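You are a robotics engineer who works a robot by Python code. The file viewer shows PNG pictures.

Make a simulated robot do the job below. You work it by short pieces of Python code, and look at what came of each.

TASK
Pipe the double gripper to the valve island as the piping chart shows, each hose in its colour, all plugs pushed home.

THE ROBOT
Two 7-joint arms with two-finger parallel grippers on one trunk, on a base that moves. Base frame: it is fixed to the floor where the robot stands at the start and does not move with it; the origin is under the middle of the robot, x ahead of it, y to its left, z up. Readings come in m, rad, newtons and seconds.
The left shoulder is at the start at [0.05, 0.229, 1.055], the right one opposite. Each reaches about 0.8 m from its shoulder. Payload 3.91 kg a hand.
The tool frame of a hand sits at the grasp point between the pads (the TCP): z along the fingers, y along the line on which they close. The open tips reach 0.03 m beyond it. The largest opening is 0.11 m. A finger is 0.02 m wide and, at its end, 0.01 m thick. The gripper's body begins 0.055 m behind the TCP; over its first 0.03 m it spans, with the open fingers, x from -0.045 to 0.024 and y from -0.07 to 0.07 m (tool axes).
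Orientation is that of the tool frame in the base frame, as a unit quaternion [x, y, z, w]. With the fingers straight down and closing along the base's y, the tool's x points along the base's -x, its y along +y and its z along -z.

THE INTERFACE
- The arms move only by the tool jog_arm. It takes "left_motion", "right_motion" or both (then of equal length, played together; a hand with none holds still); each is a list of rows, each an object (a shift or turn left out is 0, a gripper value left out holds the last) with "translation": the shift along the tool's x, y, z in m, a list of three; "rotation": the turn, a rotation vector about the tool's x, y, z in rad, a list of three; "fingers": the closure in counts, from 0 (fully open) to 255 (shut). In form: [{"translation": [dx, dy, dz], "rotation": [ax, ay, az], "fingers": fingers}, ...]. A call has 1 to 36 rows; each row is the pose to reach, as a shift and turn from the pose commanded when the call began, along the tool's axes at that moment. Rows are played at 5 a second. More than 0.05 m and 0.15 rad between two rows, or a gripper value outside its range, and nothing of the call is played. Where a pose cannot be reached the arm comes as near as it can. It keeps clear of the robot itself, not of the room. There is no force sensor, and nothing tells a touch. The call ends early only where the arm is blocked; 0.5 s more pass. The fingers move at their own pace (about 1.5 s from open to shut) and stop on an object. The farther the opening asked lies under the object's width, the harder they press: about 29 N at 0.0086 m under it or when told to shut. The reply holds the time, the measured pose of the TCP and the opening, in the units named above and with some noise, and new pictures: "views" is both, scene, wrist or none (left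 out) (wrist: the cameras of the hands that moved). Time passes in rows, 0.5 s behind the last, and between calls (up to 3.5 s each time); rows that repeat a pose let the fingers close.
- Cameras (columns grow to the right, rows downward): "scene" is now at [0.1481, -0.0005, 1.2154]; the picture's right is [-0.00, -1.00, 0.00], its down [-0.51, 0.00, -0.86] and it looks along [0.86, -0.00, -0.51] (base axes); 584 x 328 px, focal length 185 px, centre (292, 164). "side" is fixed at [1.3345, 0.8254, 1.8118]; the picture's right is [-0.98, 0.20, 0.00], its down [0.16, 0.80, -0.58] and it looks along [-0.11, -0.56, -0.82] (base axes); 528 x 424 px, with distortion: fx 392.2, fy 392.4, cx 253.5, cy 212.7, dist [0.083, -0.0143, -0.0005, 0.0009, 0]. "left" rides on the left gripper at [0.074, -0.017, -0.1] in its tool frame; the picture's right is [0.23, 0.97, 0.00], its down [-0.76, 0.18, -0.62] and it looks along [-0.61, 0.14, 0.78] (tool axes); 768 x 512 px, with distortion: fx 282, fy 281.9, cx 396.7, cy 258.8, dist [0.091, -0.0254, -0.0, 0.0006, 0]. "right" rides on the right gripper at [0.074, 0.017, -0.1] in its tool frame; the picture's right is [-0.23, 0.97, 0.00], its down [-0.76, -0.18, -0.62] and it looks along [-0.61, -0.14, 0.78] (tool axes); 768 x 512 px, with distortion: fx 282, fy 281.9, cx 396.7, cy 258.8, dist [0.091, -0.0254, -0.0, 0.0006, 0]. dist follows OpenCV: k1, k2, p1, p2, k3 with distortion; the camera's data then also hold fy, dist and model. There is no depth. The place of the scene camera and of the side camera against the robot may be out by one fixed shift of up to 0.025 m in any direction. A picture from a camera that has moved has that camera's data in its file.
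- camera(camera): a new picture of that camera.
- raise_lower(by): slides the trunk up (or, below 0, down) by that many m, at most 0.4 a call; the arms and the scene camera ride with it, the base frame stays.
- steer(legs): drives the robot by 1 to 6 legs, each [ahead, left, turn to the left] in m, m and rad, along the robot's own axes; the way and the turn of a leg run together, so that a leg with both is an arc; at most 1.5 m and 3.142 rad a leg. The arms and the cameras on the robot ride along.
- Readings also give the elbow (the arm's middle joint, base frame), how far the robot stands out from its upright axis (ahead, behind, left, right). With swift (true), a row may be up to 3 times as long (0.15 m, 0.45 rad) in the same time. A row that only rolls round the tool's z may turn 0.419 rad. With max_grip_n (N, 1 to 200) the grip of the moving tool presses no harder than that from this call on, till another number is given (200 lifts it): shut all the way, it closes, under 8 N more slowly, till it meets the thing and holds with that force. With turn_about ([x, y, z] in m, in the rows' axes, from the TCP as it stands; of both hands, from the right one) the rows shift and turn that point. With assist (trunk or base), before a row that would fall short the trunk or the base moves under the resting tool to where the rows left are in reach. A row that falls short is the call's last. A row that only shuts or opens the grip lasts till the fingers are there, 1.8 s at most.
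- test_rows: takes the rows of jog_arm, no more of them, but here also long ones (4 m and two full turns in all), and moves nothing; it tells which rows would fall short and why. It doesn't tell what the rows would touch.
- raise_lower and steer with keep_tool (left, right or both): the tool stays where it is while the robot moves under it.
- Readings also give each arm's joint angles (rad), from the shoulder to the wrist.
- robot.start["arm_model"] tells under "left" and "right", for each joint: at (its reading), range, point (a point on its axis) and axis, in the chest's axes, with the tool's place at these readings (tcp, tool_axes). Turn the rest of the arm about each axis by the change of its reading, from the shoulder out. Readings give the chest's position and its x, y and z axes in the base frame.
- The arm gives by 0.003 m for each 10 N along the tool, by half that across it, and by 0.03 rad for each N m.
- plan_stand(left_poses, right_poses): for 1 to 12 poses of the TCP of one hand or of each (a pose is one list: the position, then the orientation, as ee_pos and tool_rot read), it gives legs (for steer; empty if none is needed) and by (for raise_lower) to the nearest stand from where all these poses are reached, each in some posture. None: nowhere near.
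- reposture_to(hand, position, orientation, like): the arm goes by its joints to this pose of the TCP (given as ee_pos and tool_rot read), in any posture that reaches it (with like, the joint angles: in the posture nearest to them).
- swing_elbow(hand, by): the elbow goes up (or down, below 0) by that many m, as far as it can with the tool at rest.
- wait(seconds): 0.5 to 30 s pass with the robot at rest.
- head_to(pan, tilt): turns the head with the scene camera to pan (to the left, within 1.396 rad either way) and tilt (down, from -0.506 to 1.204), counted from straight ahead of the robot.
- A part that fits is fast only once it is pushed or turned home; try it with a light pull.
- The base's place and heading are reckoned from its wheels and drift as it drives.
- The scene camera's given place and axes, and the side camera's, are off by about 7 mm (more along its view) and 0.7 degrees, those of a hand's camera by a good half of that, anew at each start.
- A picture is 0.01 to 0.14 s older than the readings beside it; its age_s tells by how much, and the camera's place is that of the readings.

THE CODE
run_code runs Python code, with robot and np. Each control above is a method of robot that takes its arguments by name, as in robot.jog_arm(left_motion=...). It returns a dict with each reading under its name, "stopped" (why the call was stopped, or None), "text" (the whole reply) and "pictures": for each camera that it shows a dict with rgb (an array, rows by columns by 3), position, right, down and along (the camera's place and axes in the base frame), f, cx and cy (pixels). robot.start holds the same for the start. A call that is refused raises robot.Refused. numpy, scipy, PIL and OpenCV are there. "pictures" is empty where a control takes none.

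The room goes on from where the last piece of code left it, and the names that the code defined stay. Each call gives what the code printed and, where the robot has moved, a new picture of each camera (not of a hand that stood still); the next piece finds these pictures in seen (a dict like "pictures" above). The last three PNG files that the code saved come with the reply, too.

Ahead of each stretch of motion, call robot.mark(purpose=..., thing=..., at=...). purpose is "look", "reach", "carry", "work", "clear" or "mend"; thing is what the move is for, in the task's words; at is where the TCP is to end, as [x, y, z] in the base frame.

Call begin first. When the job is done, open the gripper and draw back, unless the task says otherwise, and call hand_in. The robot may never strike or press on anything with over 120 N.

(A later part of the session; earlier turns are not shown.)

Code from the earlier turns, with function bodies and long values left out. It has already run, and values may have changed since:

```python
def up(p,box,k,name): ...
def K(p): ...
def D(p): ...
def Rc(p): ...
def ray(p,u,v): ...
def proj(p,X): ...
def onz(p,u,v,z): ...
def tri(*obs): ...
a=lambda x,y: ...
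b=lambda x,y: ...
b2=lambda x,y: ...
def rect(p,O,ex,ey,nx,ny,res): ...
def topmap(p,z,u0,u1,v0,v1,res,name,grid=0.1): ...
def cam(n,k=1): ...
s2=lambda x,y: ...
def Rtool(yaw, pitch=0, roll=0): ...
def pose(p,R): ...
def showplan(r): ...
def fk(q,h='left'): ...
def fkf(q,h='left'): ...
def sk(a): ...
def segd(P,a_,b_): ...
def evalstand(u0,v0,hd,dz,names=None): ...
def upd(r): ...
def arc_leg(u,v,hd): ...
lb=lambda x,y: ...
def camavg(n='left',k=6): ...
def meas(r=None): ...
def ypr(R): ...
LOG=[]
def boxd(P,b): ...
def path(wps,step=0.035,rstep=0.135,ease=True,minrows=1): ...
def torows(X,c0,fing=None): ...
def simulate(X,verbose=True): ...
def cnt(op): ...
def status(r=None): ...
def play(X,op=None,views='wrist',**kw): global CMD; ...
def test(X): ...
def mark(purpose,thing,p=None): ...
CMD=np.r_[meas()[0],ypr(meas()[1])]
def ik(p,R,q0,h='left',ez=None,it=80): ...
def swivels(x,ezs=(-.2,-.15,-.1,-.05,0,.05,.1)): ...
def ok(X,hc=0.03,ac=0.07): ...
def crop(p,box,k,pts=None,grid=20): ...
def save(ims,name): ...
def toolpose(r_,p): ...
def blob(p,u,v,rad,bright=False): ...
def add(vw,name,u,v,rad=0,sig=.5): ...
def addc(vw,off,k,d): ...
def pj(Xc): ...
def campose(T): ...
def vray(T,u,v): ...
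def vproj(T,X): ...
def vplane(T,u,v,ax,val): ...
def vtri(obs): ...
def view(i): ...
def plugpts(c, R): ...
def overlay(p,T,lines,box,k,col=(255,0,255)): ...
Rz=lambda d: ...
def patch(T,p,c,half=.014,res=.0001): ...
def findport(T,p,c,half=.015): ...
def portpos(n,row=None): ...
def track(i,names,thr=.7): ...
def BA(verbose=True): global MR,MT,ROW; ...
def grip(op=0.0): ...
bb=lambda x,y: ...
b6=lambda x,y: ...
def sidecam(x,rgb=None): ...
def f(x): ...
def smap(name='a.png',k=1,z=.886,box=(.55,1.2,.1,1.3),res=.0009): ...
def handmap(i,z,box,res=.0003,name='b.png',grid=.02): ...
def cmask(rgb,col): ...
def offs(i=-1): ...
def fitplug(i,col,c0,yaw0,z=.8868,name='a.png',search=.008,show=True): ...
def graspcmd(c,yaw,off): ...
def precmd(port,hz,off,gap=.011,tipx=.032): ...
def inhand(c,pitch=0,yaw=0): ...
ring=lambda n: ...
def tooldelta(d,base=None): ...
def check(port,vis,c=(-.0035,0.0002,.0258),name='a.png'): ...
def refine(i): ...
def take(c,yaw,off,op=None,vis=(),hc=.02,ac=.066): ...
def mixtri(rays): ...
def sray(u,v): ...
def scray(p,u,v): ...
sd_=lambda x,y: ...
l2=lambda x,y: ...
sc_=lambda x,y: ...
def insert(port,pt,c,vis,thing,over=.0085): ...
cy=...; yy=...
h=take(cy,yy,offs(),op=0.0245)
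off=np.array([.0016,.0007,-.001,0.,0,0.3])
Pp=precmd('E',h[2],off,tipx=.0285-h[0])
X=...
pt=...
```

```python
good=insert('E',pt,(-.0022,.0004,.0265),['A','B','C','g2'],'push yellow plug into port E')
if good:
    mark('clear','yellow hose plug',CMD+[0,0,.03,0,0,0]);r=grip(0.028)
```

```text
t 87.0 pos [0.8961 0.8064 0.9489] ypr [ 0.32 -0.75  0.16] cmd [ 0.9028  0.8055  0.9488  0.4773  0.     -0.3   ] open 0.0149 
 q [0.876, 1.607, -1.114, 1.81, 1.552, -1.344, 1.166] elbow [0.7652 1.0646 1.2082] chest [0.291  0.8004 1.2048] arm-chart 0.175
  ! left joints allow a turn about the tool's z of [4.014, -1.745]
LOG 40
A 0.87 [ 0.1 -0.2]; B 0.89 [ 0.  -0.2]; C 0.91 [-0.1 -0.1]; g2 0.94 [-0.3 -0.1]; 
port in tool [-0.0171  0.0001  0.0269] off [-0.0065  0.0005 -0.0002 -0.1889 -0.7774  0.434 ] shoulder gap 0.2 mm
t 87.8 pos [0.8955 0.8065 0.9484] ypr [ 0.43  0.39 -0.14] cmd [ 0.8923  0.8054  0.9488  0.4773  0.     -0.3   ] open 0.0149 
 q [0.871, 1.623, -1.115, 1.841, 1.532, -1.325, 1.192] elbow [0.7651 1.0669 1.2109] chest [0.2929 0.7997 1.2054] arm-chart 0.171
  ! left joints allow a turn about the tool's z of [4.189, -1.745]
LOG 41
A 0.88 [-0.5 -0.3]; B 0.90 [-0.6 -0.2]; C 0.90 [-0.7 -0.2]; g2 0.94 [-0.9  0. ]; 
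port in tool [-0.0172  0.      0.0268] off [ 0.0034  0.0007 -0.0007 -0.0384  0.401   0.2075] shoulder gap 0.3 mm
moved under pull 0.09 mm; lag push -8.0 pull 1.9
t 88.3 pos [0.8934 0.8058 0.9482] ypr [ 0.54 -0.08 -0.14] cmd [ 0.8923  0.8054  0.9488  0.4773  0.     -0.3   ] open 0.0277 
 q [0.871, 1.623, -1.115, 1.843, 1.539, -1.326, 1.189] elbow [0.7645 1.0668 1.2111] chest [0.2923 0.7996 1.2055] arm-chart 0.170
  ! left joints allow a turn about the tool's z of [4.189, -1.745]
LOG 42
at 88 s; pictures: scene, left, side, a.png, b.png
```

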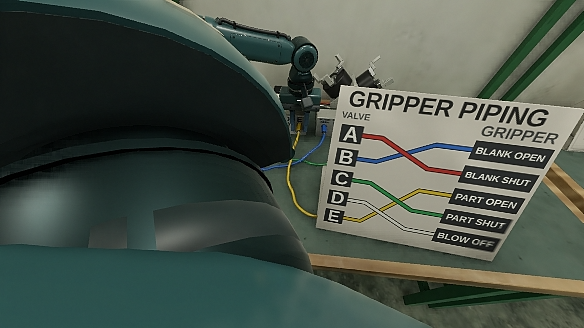

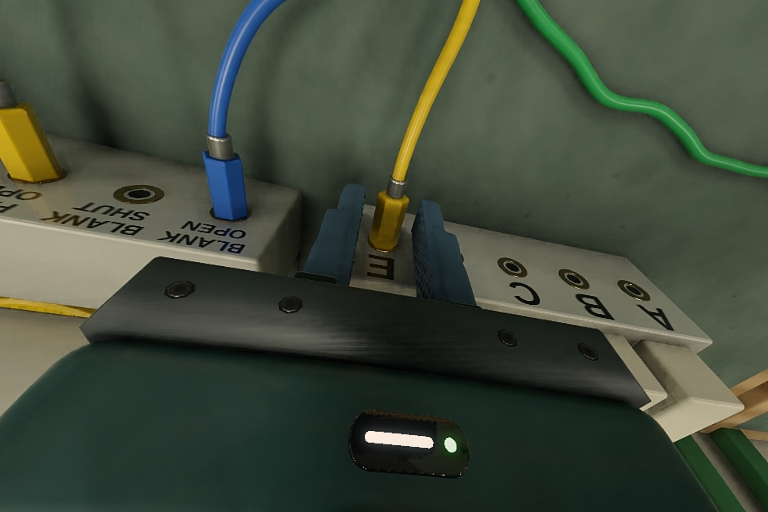

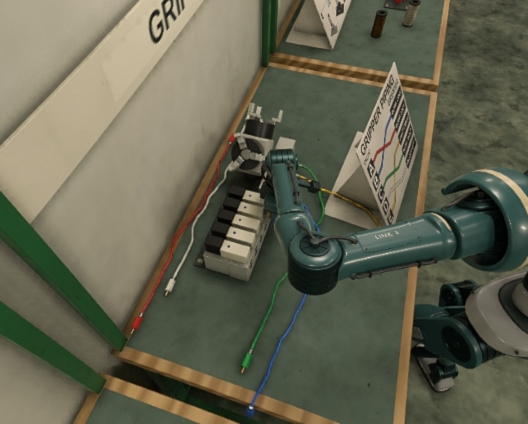

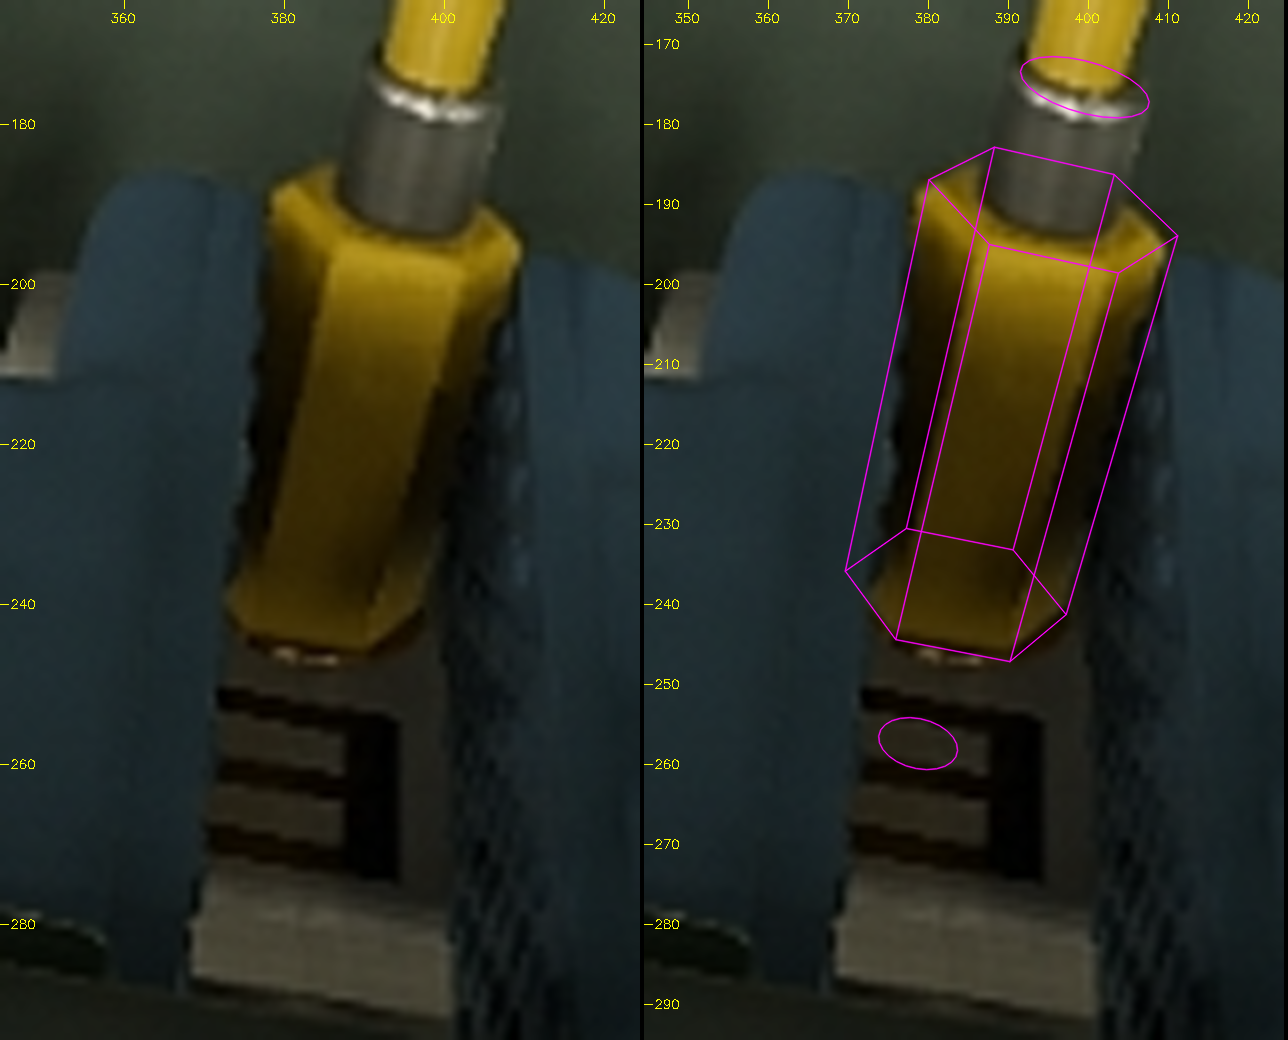

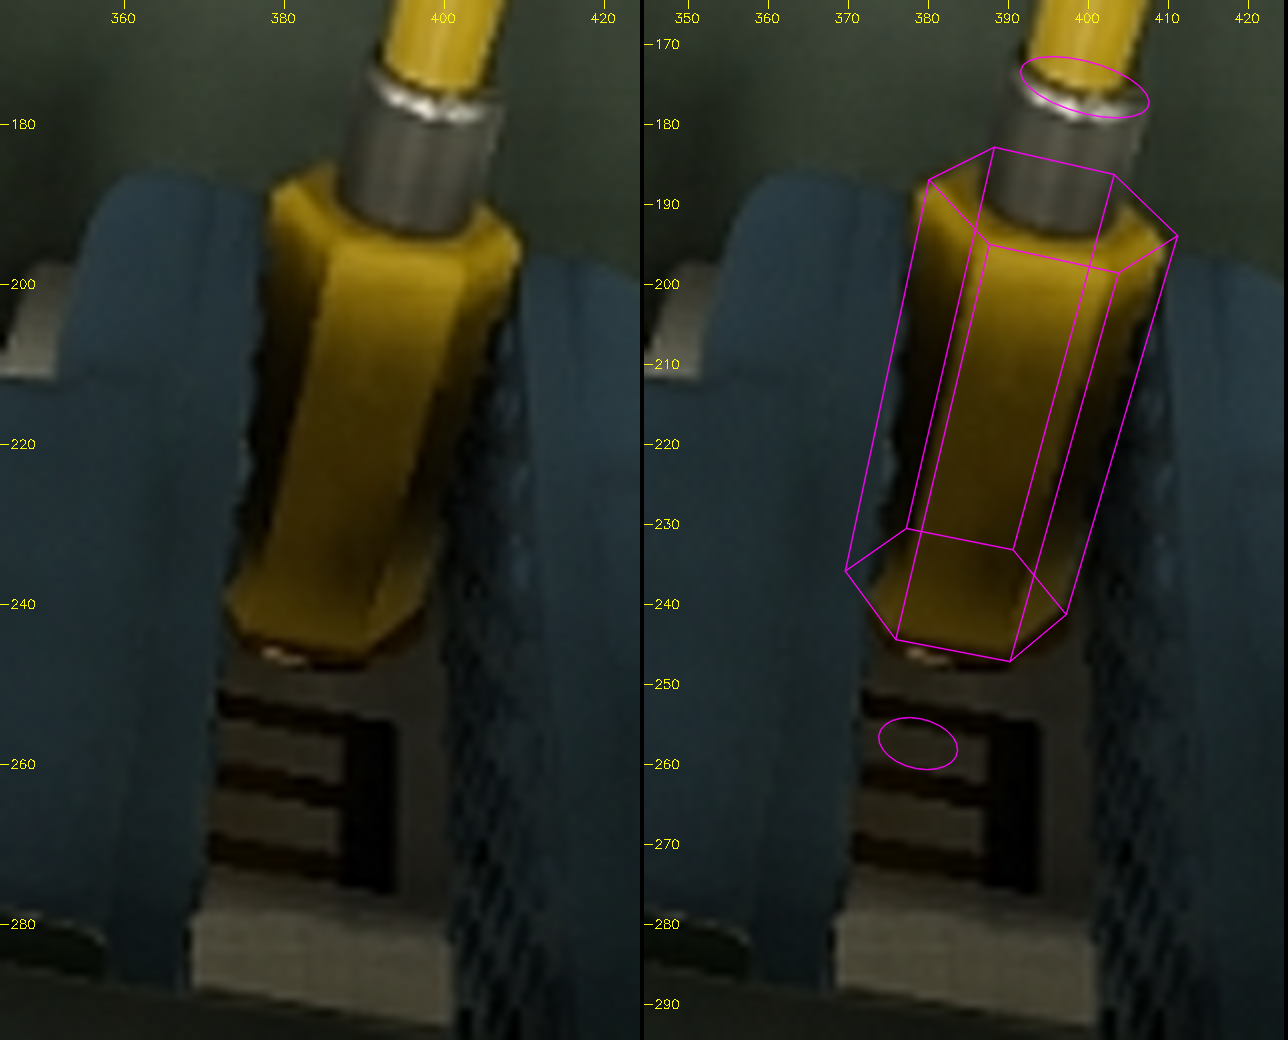

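```python
X=path([CMD+[-.008,0,.025,0,0,0],[.86,.90,.98,20,0,0],[.85,1.13,.96,78,0,0],[.8515,1.168,.938,85.7,0,0]],step=.04)
if ok(X):
    mark('reach','green hose plug',[.852,1.171,.912]);r=play(X,op=0.030)
    i=len(LOG)-1;cg,yg=fitplug(i,'green',(.8523,1.1739),86);print(offs())
    p_=smap('b.png')
```

```text
rows 14 ikerr 0.0000 arm-chart 0.165@0 hand-chart 0.079@1 fing-chart 0.198@0 island 0.033@0 block 0.069@0 dg 0.019@0 wall 0.213@0 post 0.199@13 elbow z 1.30 q [ 1.01  2.31 -1.82  1.63  1.99 -0.91  1.57]
every row is in reach
t 91.6 pos [0.8511 1.1678 0.9379] ypr [85.55  0.31  0.09] cmd [ 0.8515  1.168   0.938  85.7     0.      0.    ] open 0.0298 
 q [1.025, 2.316, -1.806, 1.639, 1.96, -0.935, 1.595] elbow [0.6033 1.1719 1.3004] chest [0.2906 0.8011 1.2027] arm-chart 0.282
  ! left joints allow a turn about the tool's z of [4.538, -1.92]
LOG 43
green plug [0.8515 1.1729 0.8868] yaw 85.1 fit 0.37
[-0.0003  0.0002  0.0004 -0.135   0.463   0.0336]
at 92 s; pictures: scene, left, side, a.png, b.png
```

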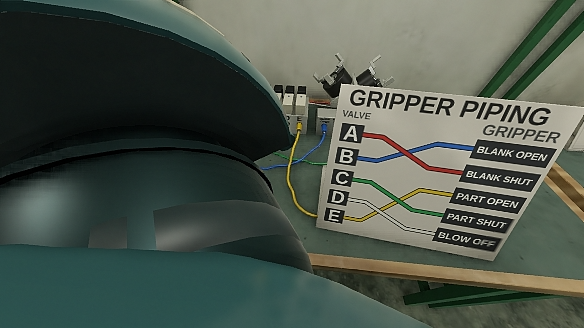

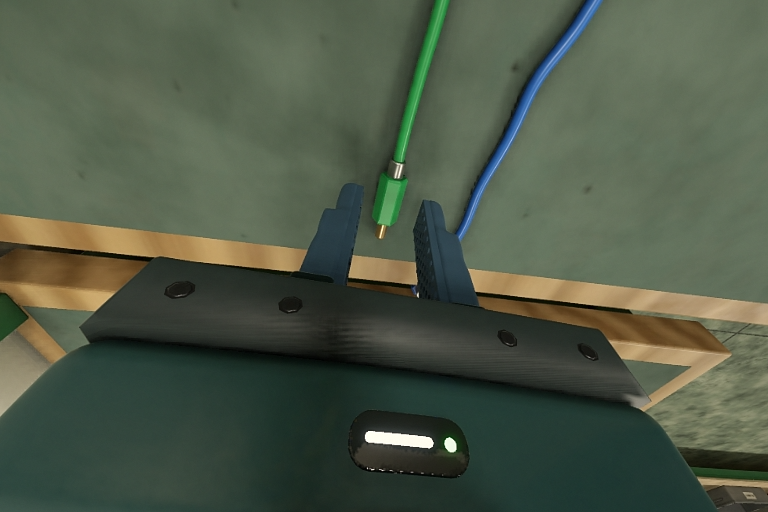

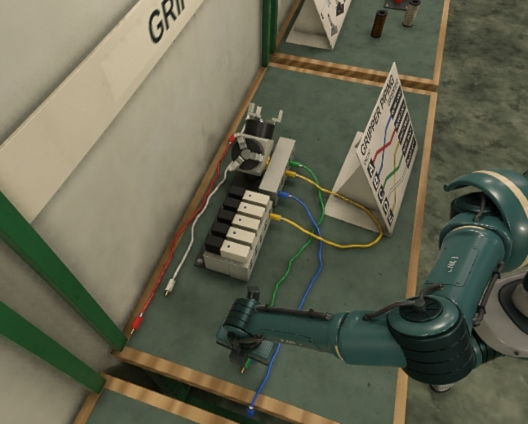

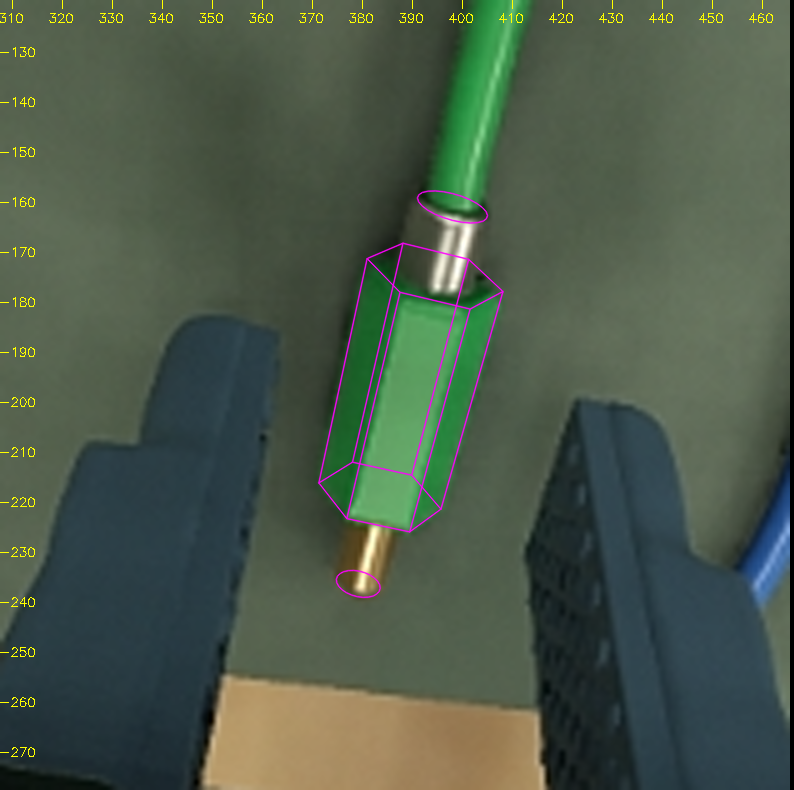

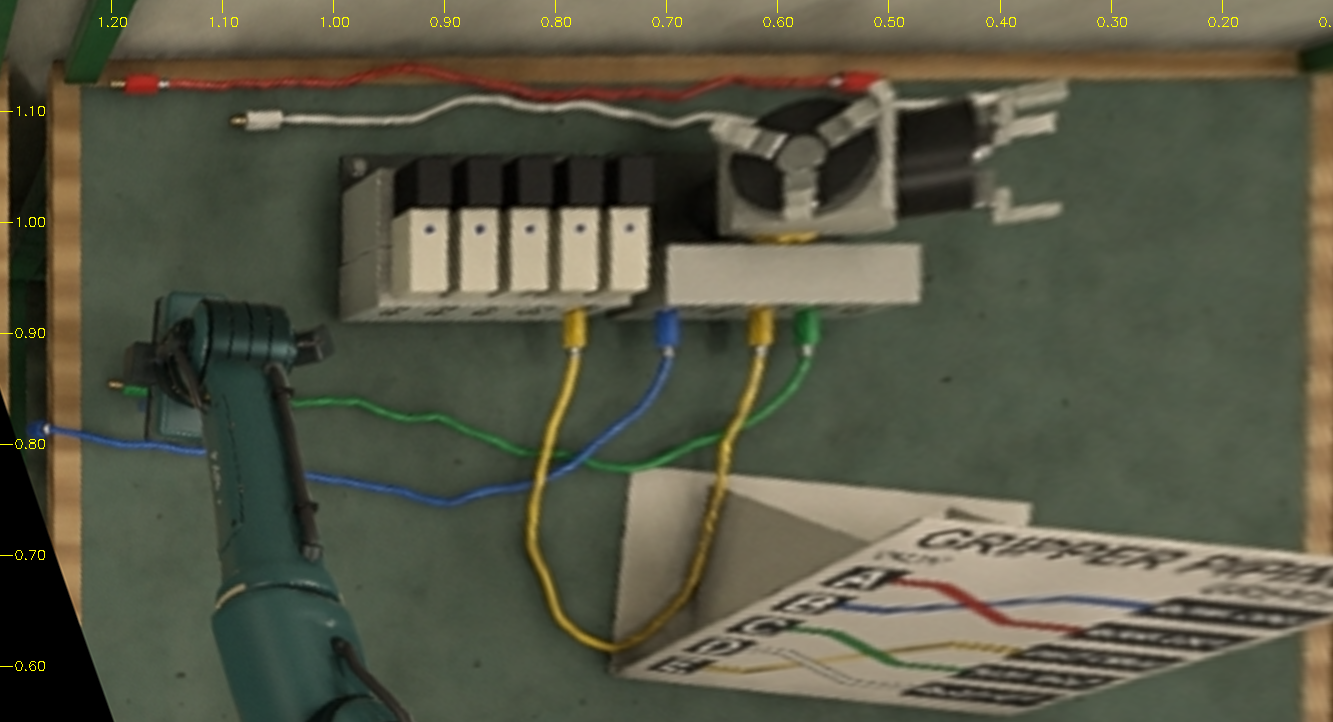

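```python
cg=np.array([.8518,1.1735,.8868]);yg=85.4
h=take(cg,yg,np.array([0.,.0005,.001,0,.2,0]),op=0.028)
off=np.array([.0015,.0005,-.0005,0.,.2,0.2])
Pp=precmd('C',h[2],off,tipx=.0285-h[0]);print(Pp)
X=path([[.845,1.16,.94,75,0,0],[.815,1.06,.96,25,0,0],[.81,.95,.965,-8,0,0],[.835,.897,.957,-6,0,0],[.857,.887,.95,0,0,0],Pp],step=.03)
if ok(X):
    mark('carry','green hose plug to port C',Pp);r=play(X)
    pt=check('C',['A','D','g2'],c=(h[0],0,h[2]))
    p_=smap('b.png')
```

```text
rows 2 ikerr 0.0000 arm-chart 0.282@0 hand-chart 0.368@0 fing-chart 0.470@0 island 0.083@1 block 0.325@1 dg 0.300@0 wall 0.228@1 post 0.199@1 elbow z 1.29 q [ 1.07  2.27 -1.89  1.6   1.96 -0.88  1.57]
every row is in reach
t 92.6 pos [0.8525 1.1709 0.9125] ypr [85.71 -0.05 -0.1 ] cmd [ 0.8516  1.17    0.9108 85.4    -0.2     0.    ] open 0.028 
 q [1.101, 2.272, -1.901, 1.599, 1.929, -0.895, 1.593] elbow [0.6123 1.1752 1.2845] chest [0.2921 0.801  1.2063] arm-chart 0.282
  ! left joints allow a turn about the tool's z of [4.538, -1.92]
LOG 44
t 93.4 pos [0.8525 1.1709 0.9128] ypr [85.71 -0.05 -0.1 ] cmd [ 0.8516  1.17    0.9108 85.4    -0.2     0.    ] open 0.0149 
 q [1.1, 2.272, -1.901, 1.599, 1.93, -0.895, 1.593] elbow [0.6122 1.1751 1.2847] chest [0.292  0.8009 1.2063] arm-chart 0.282
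  ! left joints allow a turn about the tool's z of [4.538, -1.92]
LOG 45
plug in hand [-0.0025  0.001   0.0252] pitch 0.01634961705364027
[ 0.8688  0.8854  0.9471  0.4773 -0.2    -0.2   ]
rows 18 ikerr 0.0000 arm-chart 0.191@15 hand-chart 0.129@16 fing-chart 0.223@15 island 0.012@17 block 0.093@17 dg 0.068@17 wall 0.229@0 post 0.200@0 elbow z 1.25 q [ 1.    1.88 -1.38  1.98  1.59 -1.18  1.07]
every row is in reach
t 97.5 pos [0.8702 0.8867 0.9475] ypr [ 0.32 -0.25  0.05] cmd [ 0.8688  0.8854  0.9471  0.4773 -0.2    -0.2   ] open 0.0149 
 q [0.955, 1.887, -1.335, 1.979, 1.604, -1.176, 1.063] elbow [0.7162 1.1179 1.2525] chest [0.2915 0.8011 1.2037] arm-chart 0.202
  ! left joints allow a turn about the tool's z of [4.014, -1.92]
LOG 46
A 0.92 [ 0.7 -0.3]; D 0.94 [ 0.6 -0.2]; g2 low 0.32

port in tool [-0.0429  0.0003  0.0257] off [ 0.0007  0.0004  0.0001 -0.2408  0.0172  0.164 ] shoulder gap 25.6 mm
at 98 s; pictures: scene, left, side, a.png, b.png
```

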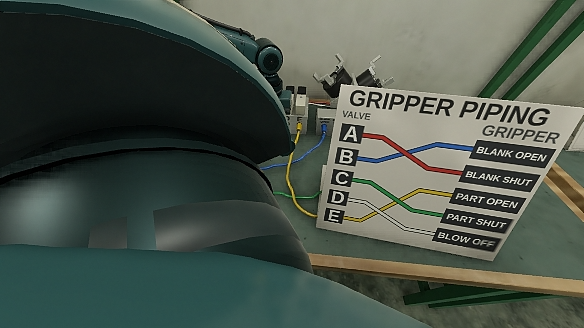

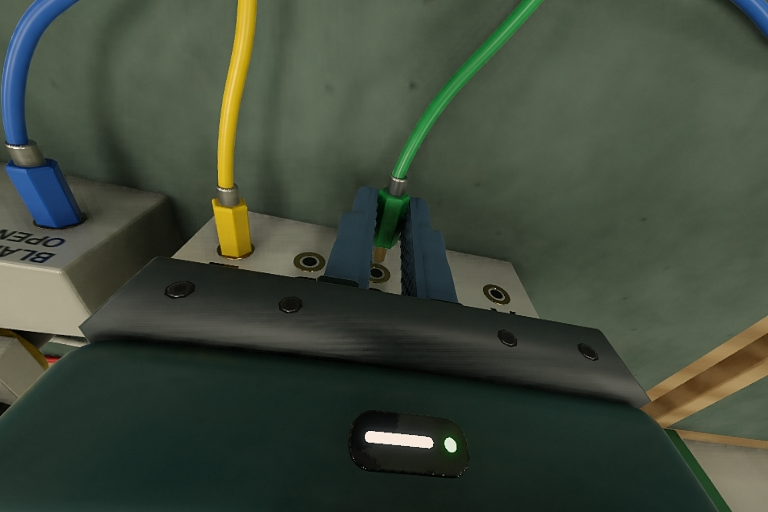

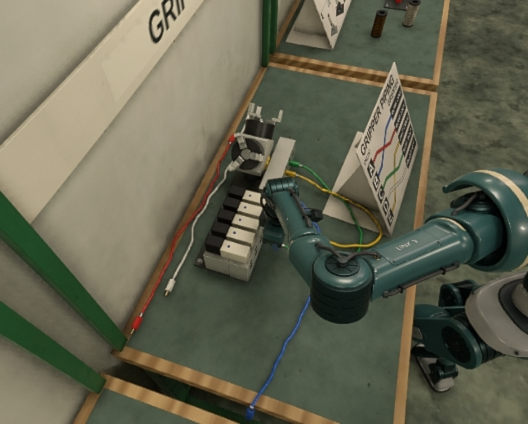

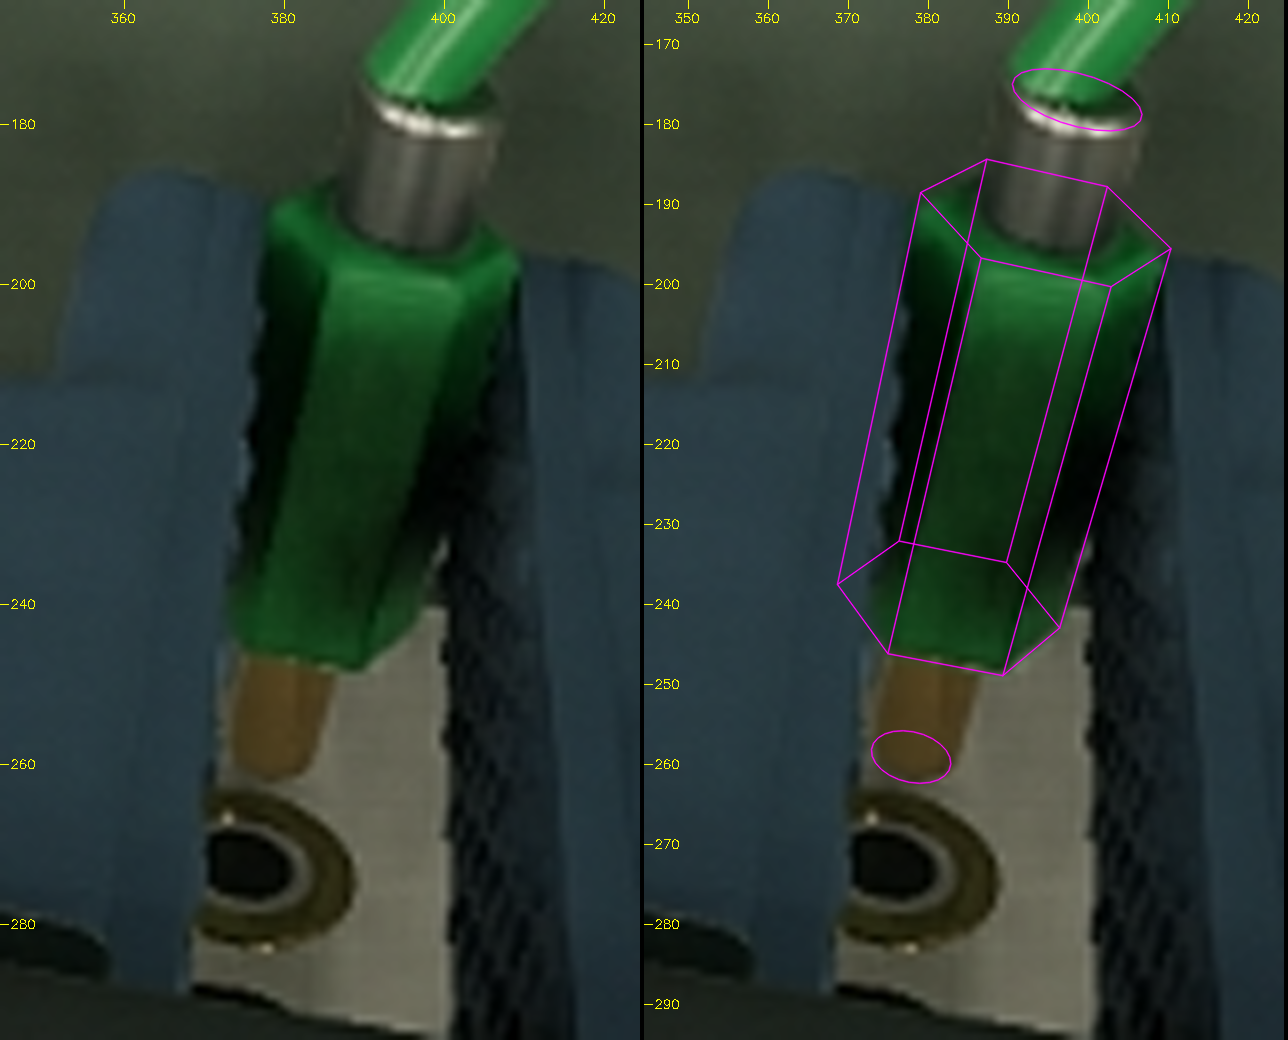

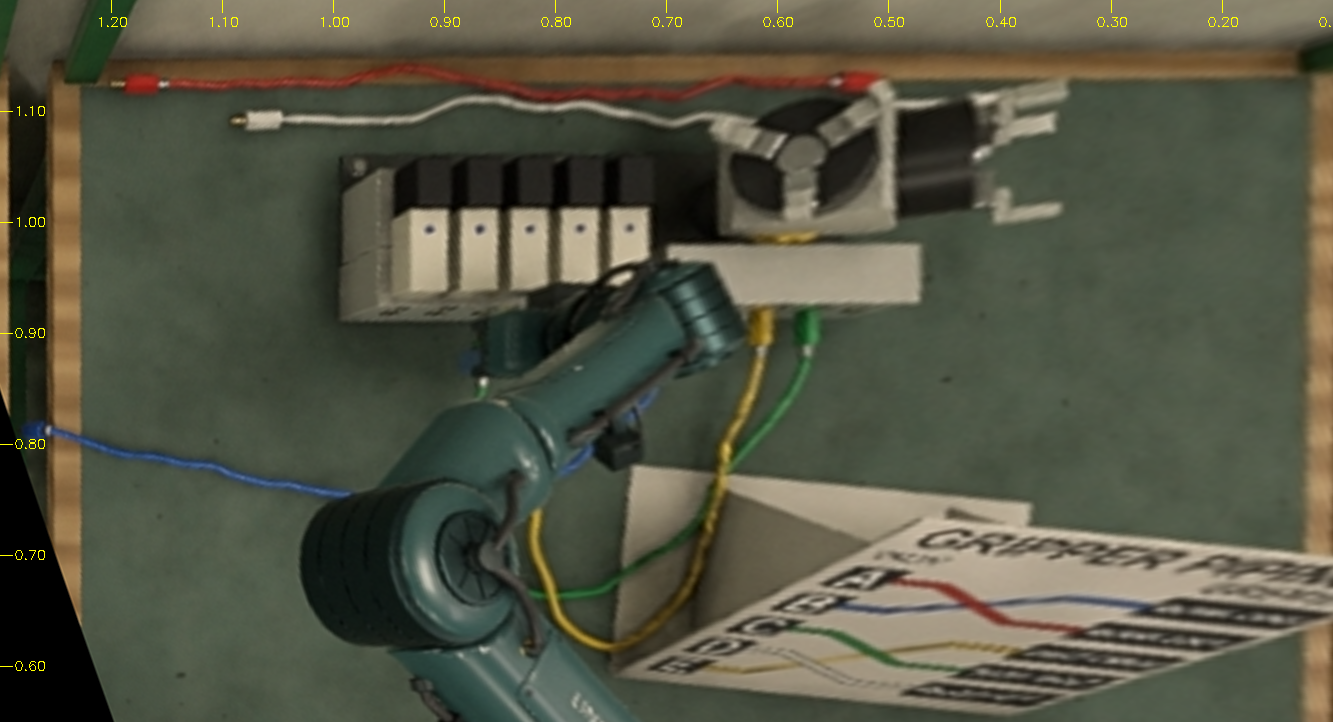

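```python
good=insert('C',pt,(-.0025,.0003,.0254),['A','D'],'push green plug into port C')
if good:
    mark('clear','green hose plug',CMD+[0,0,.03,0,0,0]);r=grip(0.028)
up(seen['side'] if False else cam('side',3),(225,370,290,424),14,'c.png')
```

```text
t 99.4 pos [0.8955 0.886  0.947 ] ypr [ 0.43 -1.34  0.13] cmd [ 0.9028  0.8857  0.9467  0.4773 -0.2    -0.2   ] open 0.0149 
 q [0.953, 1.826, -1.311, 1.847, 1.644, -1.218, 0.983] elbow [0.7266 1.1073 1.2436] chest [0.2897 0.8006 1.2038] arm-chart 0.222
  ! left joints allow a turn about the tool's z of [3.84, -1.92]
LOG 47
A 0.91 [0.  0.7]; D 0.89 [0.  0.9]; 
port in tool [-0.0174 -0.      0.025 ] off [-0.0073  0.0004  0.0001 -0.0386 -1.0866  0.33  ] shoulder gap 0.2 mm
t 100.1 pos [0.8949 0.886  0.9465] ypr [ 0.65 -0.14  0.08] cmd [ 0.8923  0.8856  0.9467  0.4773 -0.2    -0.2   ] open 0.0149 
 q [0.951, 1.841, -1.312, 1.876, 1.623, -1.199, 1.009] elbow [0.7268 1.1099 1.2445] chest [0.2927 0.8008 1.2032] arm-chart 0.220
  ! left joints allow a turn about the tool's z of [4.014, -1.92]
LOG 48
A 0.93 [ 0.  -0.1]; D 0.91 [0.  0.1]; 
port in tool [-0.0174  0.      0.0248] off [ 0.0027  0.0004 -0.0004  0.1757  0.0609  0.2907] shoulder gap 0.2 mm
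moved under pull 0.02 mm; lag push -8.0 pull 2.0
t 100.7 pos [0.8928 0.8863 0.9468] ypr [ 0.65 -0.17  0.19] cmd [ 0.8923  0.8856  0.9467  0.4773 -0.2    -0.2   ] open 0.0278 
 q [0.949, 1.843, -1.314, 1.881, 1.621, -1.197, 1.012] elbow [0.7253 1.1096 1.2452] chest [0.2916 0.8002 1.2033] arm-chart 0.218
  ! left joints allow a turn about the tool's z of [4.014, -1.92]
LOG 49
at 101 s; pictures: scene, left, side, a.png, b.png, c.png
```

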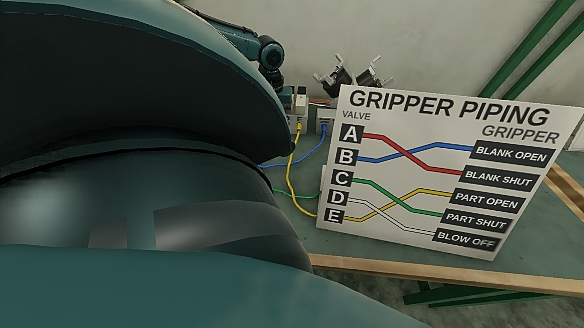

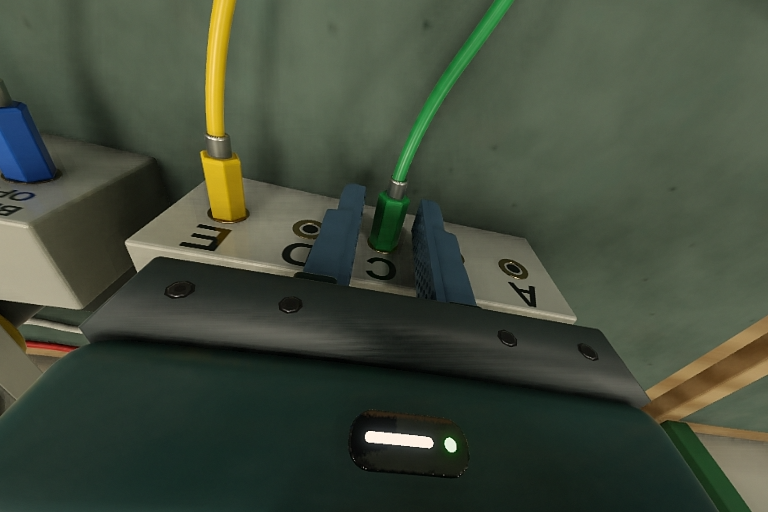

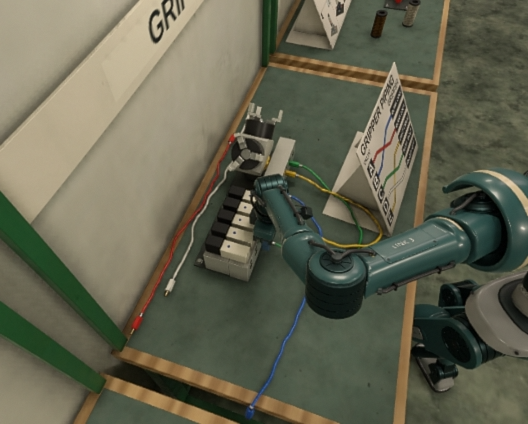

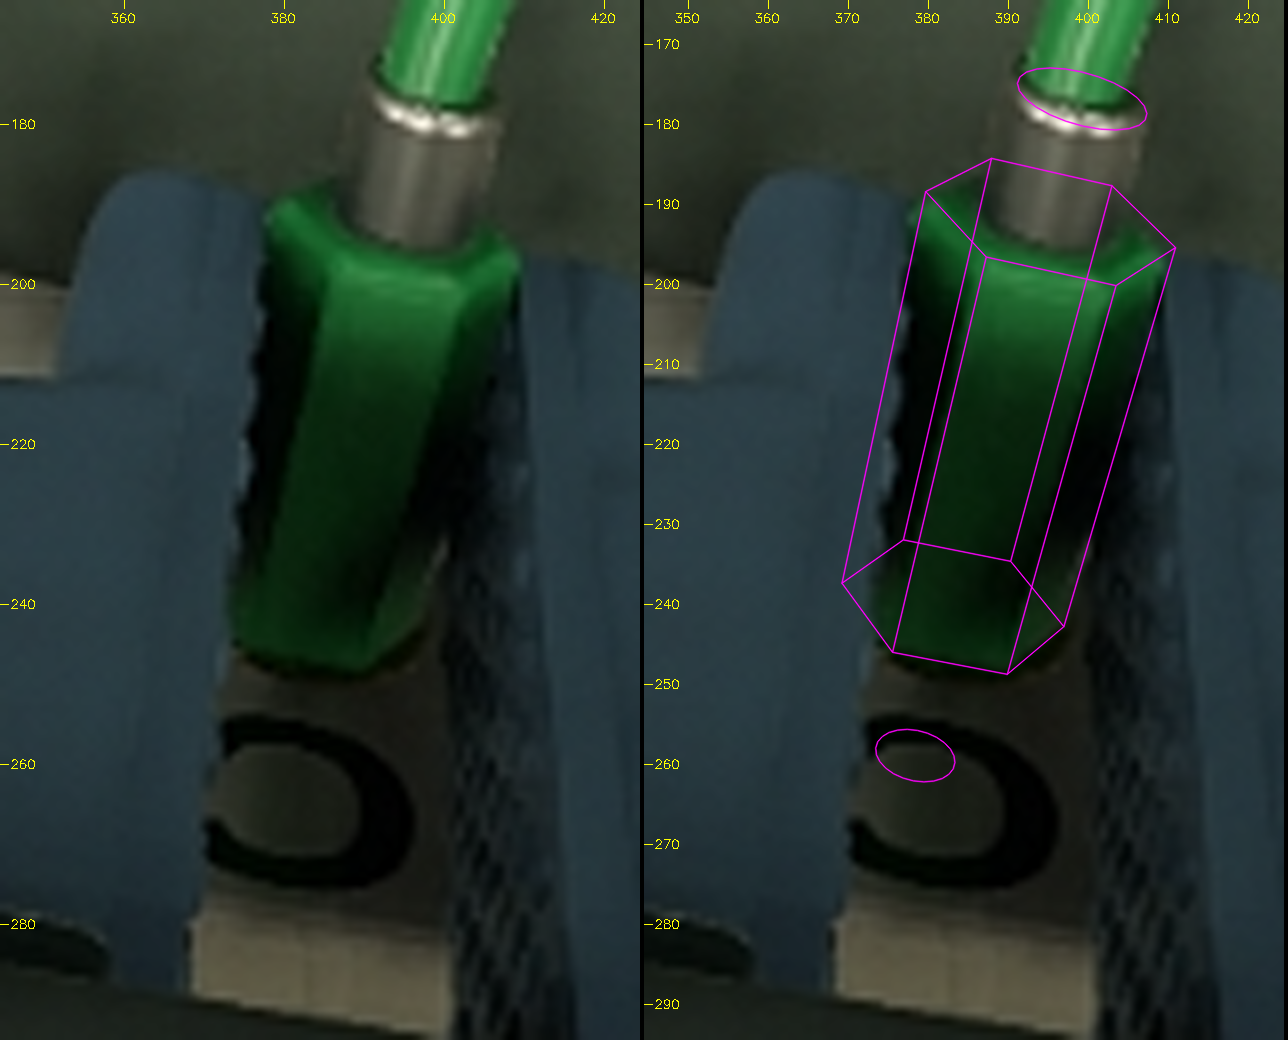

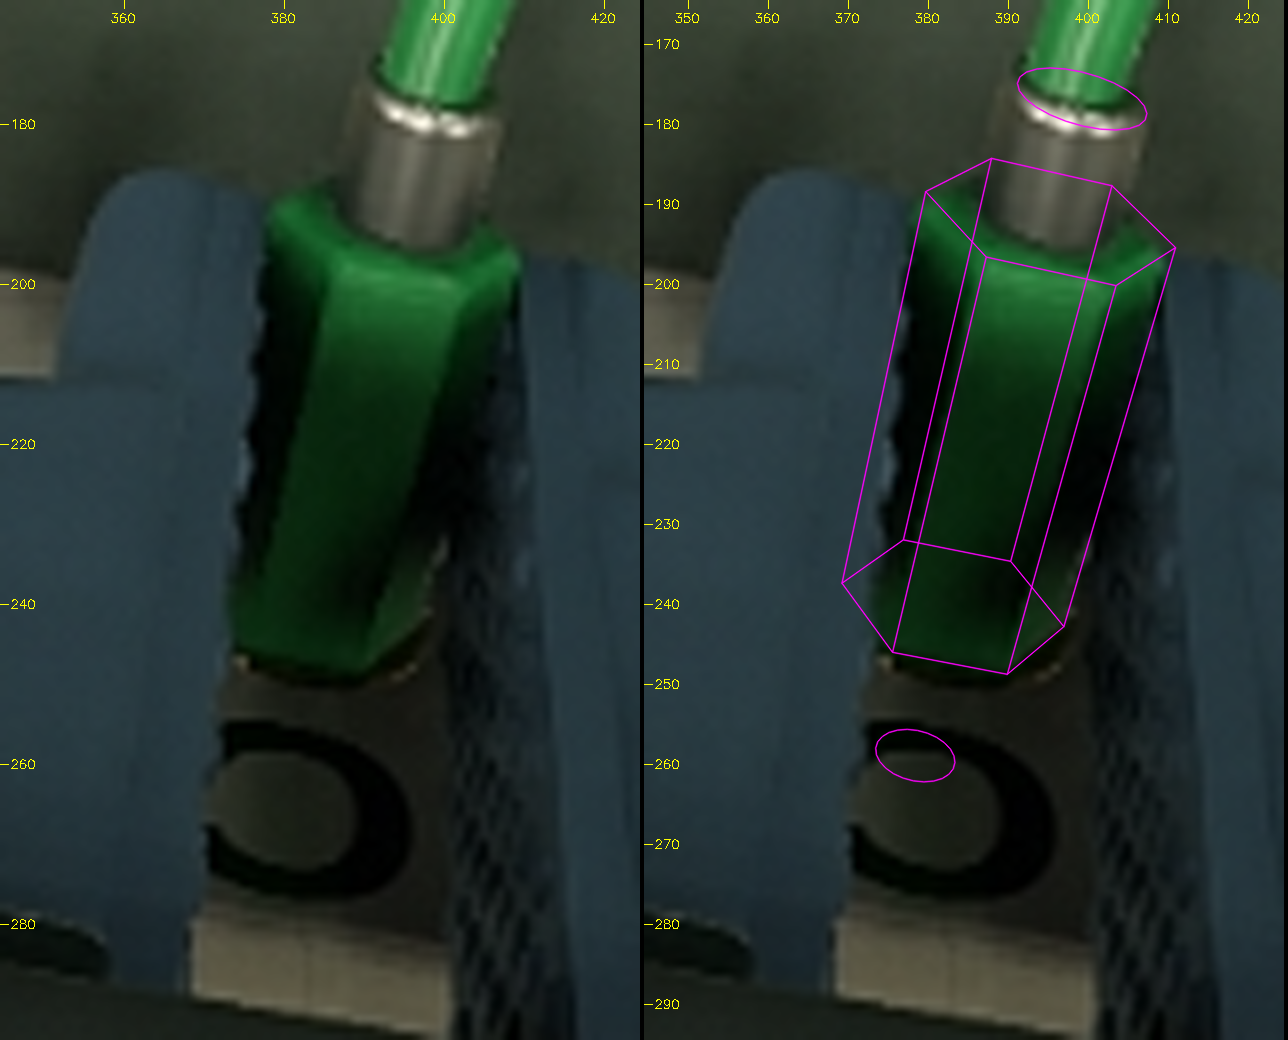

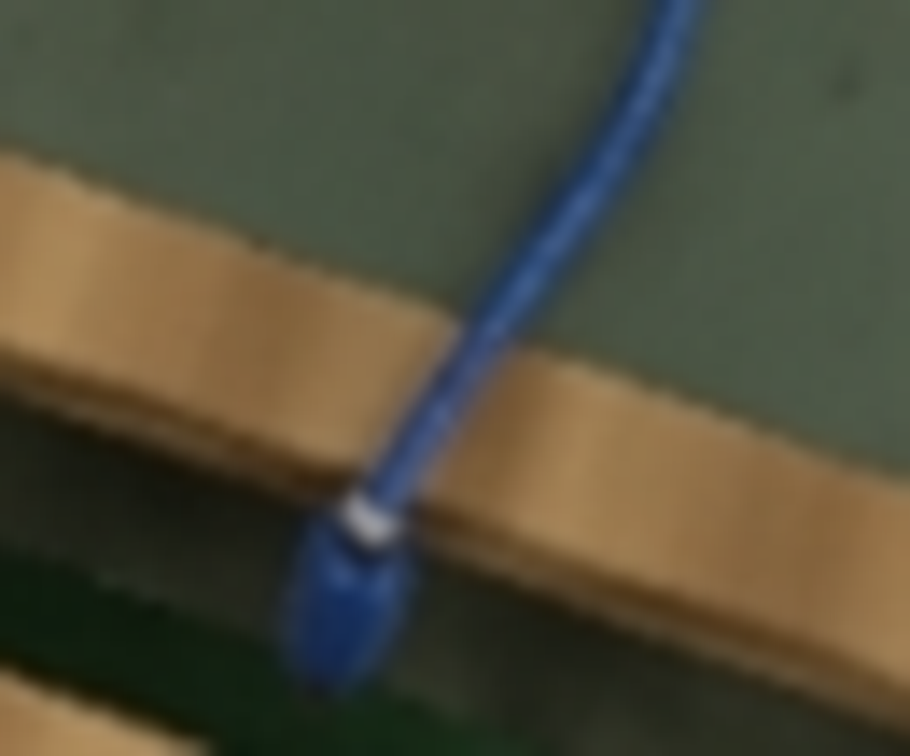

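```python
X=path([CMD+[-.008,0,.025,0,0,0],[.86,.98,.98,20,0,0],[.805,1.18,.955,68,0,0],[.803,1.222,.935,73,0,0]],step=.04)
if ok(X):
    mark('mend','blue hose hanging over the edge',[.803,1.225,.911]);r=play(X,op=0.024)
    i=len(LOG)-1;print(offs());handmap(i,.884,(.74,.88,1.14,1.30),res=.0002)
    save(crop(LOG[-1]['pic'],(330,130,450,300),6),'a.png')
```

```text
rows 13 ikerr 0.0000 arm-chart 0.214@0 hand-chart 0.137@0 fing-chart 0.246@0 island 0.031@0 block 0.102@0 dg 0.056@0 wall 0.212@0 post 0.242@10 elbow z 1.29 q [ 1.15  2.46 -1.92  1.62  1.93 -0.96  1.21]
every row is in reach
t 103.9 pos [0.8036 1.2233 0.9364] ypr [72.93  0.36 -0.02] cmd [ 0.803  1.222  0.935 73.     0.     0.   ] open 0.0236 
 q [1.183, 2.47, -1.915, 1.621, 1.892, -0.99, 1.225] elbow [0.5505 1.1902 1.2853] chest [0.2919 0.8011 1.2042] arm-chart 0.281
  ! left joints allow a turn about the tool's z of [4.189, -2.269]
LOG 50
[ 0.001   0.0008  0.0014 -0.0489  0.3078  0.004 ]
at 104 s; pictures: scene, left, side, b.png, a.png
```

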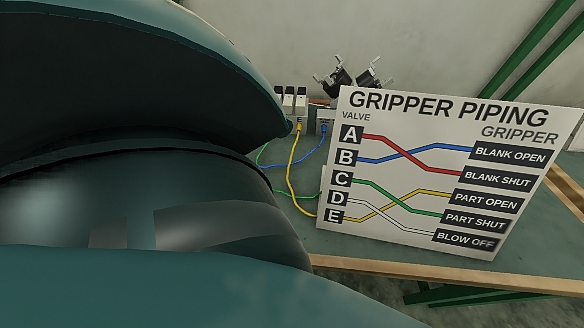

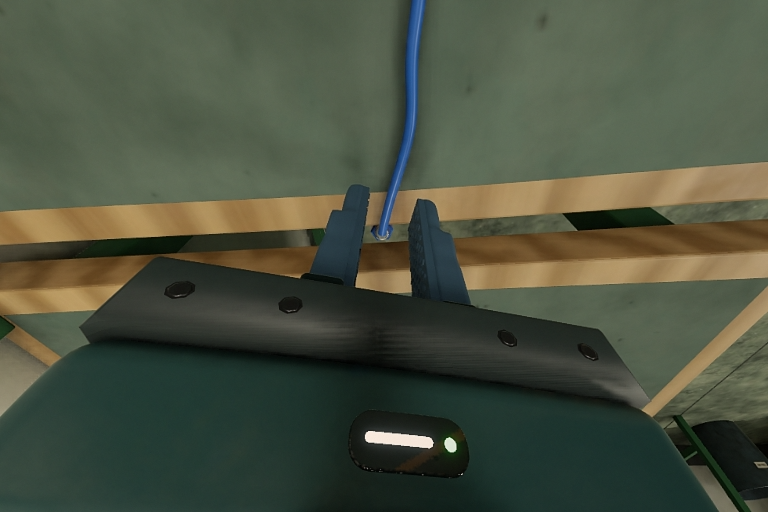

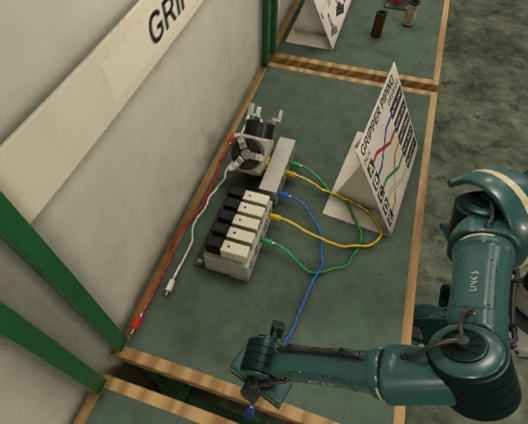

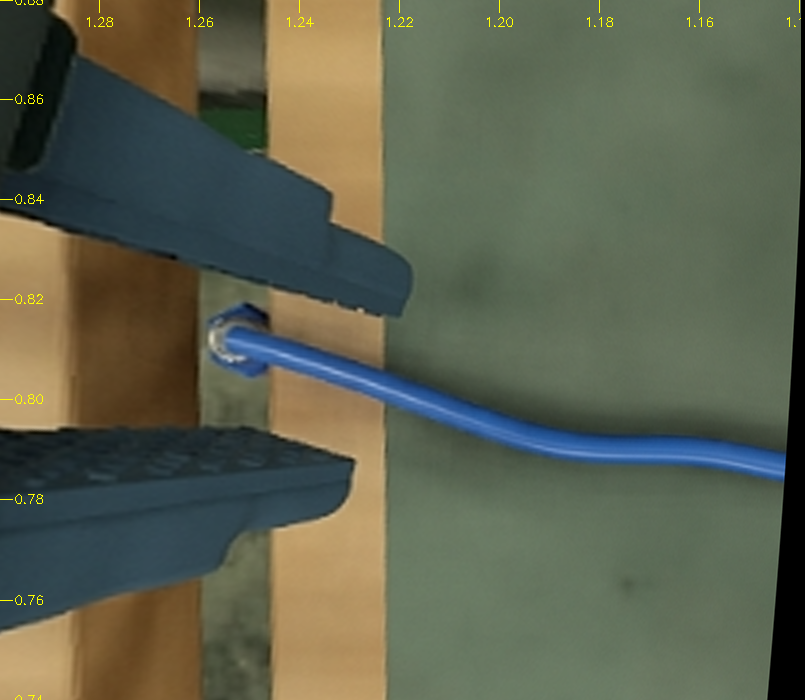

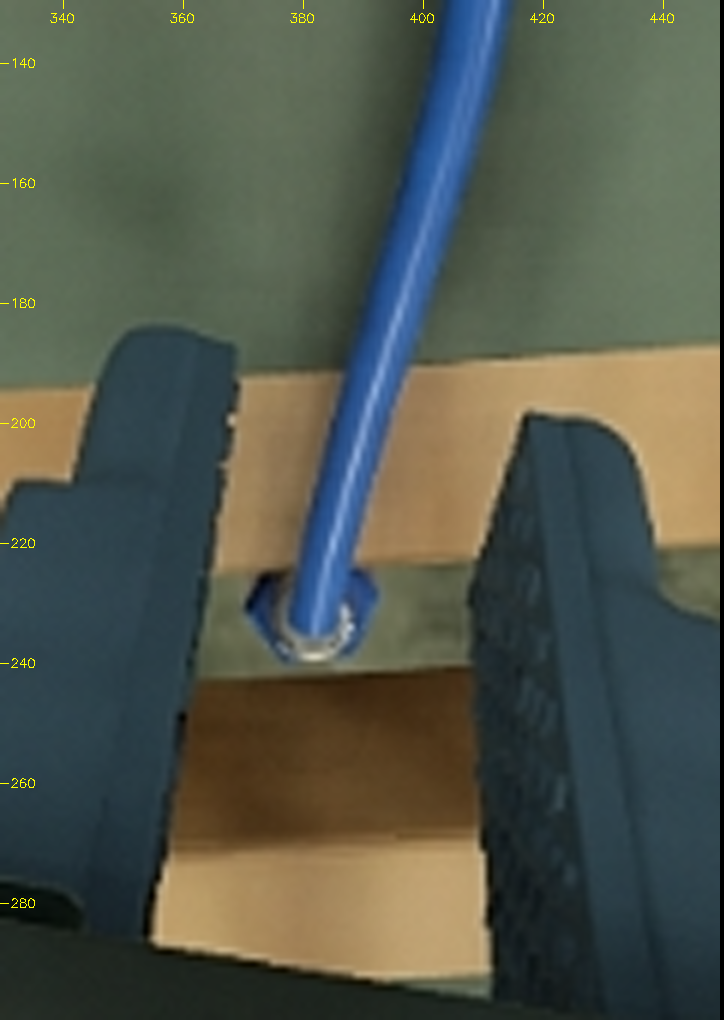

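```python
G=np.array([.8045,1.228,.911,73,0,0])-np.array([.001,.0008,.0018,0,.2,0])
X=path([G],step=.015)
if ok(X):
    play(X,op=0.022,views='none');r=grip(0.0)
    assert 0.002<r['left_opening']<0.008
    X=path([[.806,1.226,.95,73,0,0],[.818,1.20,.972,75,0,0],[.835,1.155,.945,78,0,0],[.845,1.11,.9135,80,0,0]],step=.022)
    if ok(X):
        mark('mend','blue hose hanging over the edge',X[-1]);r=play(X)
```

```text
rows 2 ikerr 0.0000 arm-chart 0.281@0 hand-chart 0.405@0 fing-chart 0.508@0 island 0.163@0 block 0.388@0 dg 0.370@0 wall 0.273@1 post 0.243@1 elbow z 1.27 q [ 1.24  2.43 -2.    1.57  1.88 -0.95  1.21]
every row is in reach
t 104.8 pos [0.8036 1.2288 0.9095] ypr [72.93  0.3   0.13] cmd [ 0.8035  1.2272  0.9092 73.     -0.2     0.    ] open 0.022 
 q [1.232, 2.431, -1.995, 1.576, 1.878, -0.944, 1.213] elbow [0.5591 1.1926 1.2705] chest [0.2918 0.8012 1.2042] arm-chart 0.281
  ! left joints allow a turn about the tool's z of [4.189, -2.269]
LOG 51
t 105.6 pos [0.8035 1.2289 0.9096] ypr [72.93  0.3   0.13] cmd [ 0.8035  1.2272  0.9092 73.     -0.2     0.    ] open 0.0049 
 q [1.232, 2.431, -1.995, 1.576, 1.878, -0.944, 1.215] elbow [0.5591 1.1926 1.2705] chest [0.2918 0.8012 1.2042] arm-chart 0.281
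  ! left joints allow a turn about the tool's z of [4.189, -2.269]
LOG 52
rows 10 ikerr 0.0000 arm-chart 0.281@0 hand-chart 0.311@9 fing-chart 0.416@9 island 0.048@9 block 0.266@9 dg 0.245@9 wall 0.233@9 post 0.215@7 elbow z 1.29 q [ 1.05  2.26 -1.82  1.79  1.81 -0.88  1.74]
every row is in reach
t 108.0 pos [0.846  1.1112 0.9136] ypr [79.91  0.26  0.01] cmd [ 0.845   1.11    0.9135 80.      0.      0.    ] open 0.0049 
 q [1.054, 2.265, -1.815, 1.784, 1.808, -0.887, 1.738] elbow [0.618  1.1697 1.2904] chest [0.2927 0.7998 1.204 ] arm-chart 0.280
  ! left joints allow a turn about the tool's z of [4.712, -1.92]
LOG 53
at 108 s; pictures: scene, left, side
```

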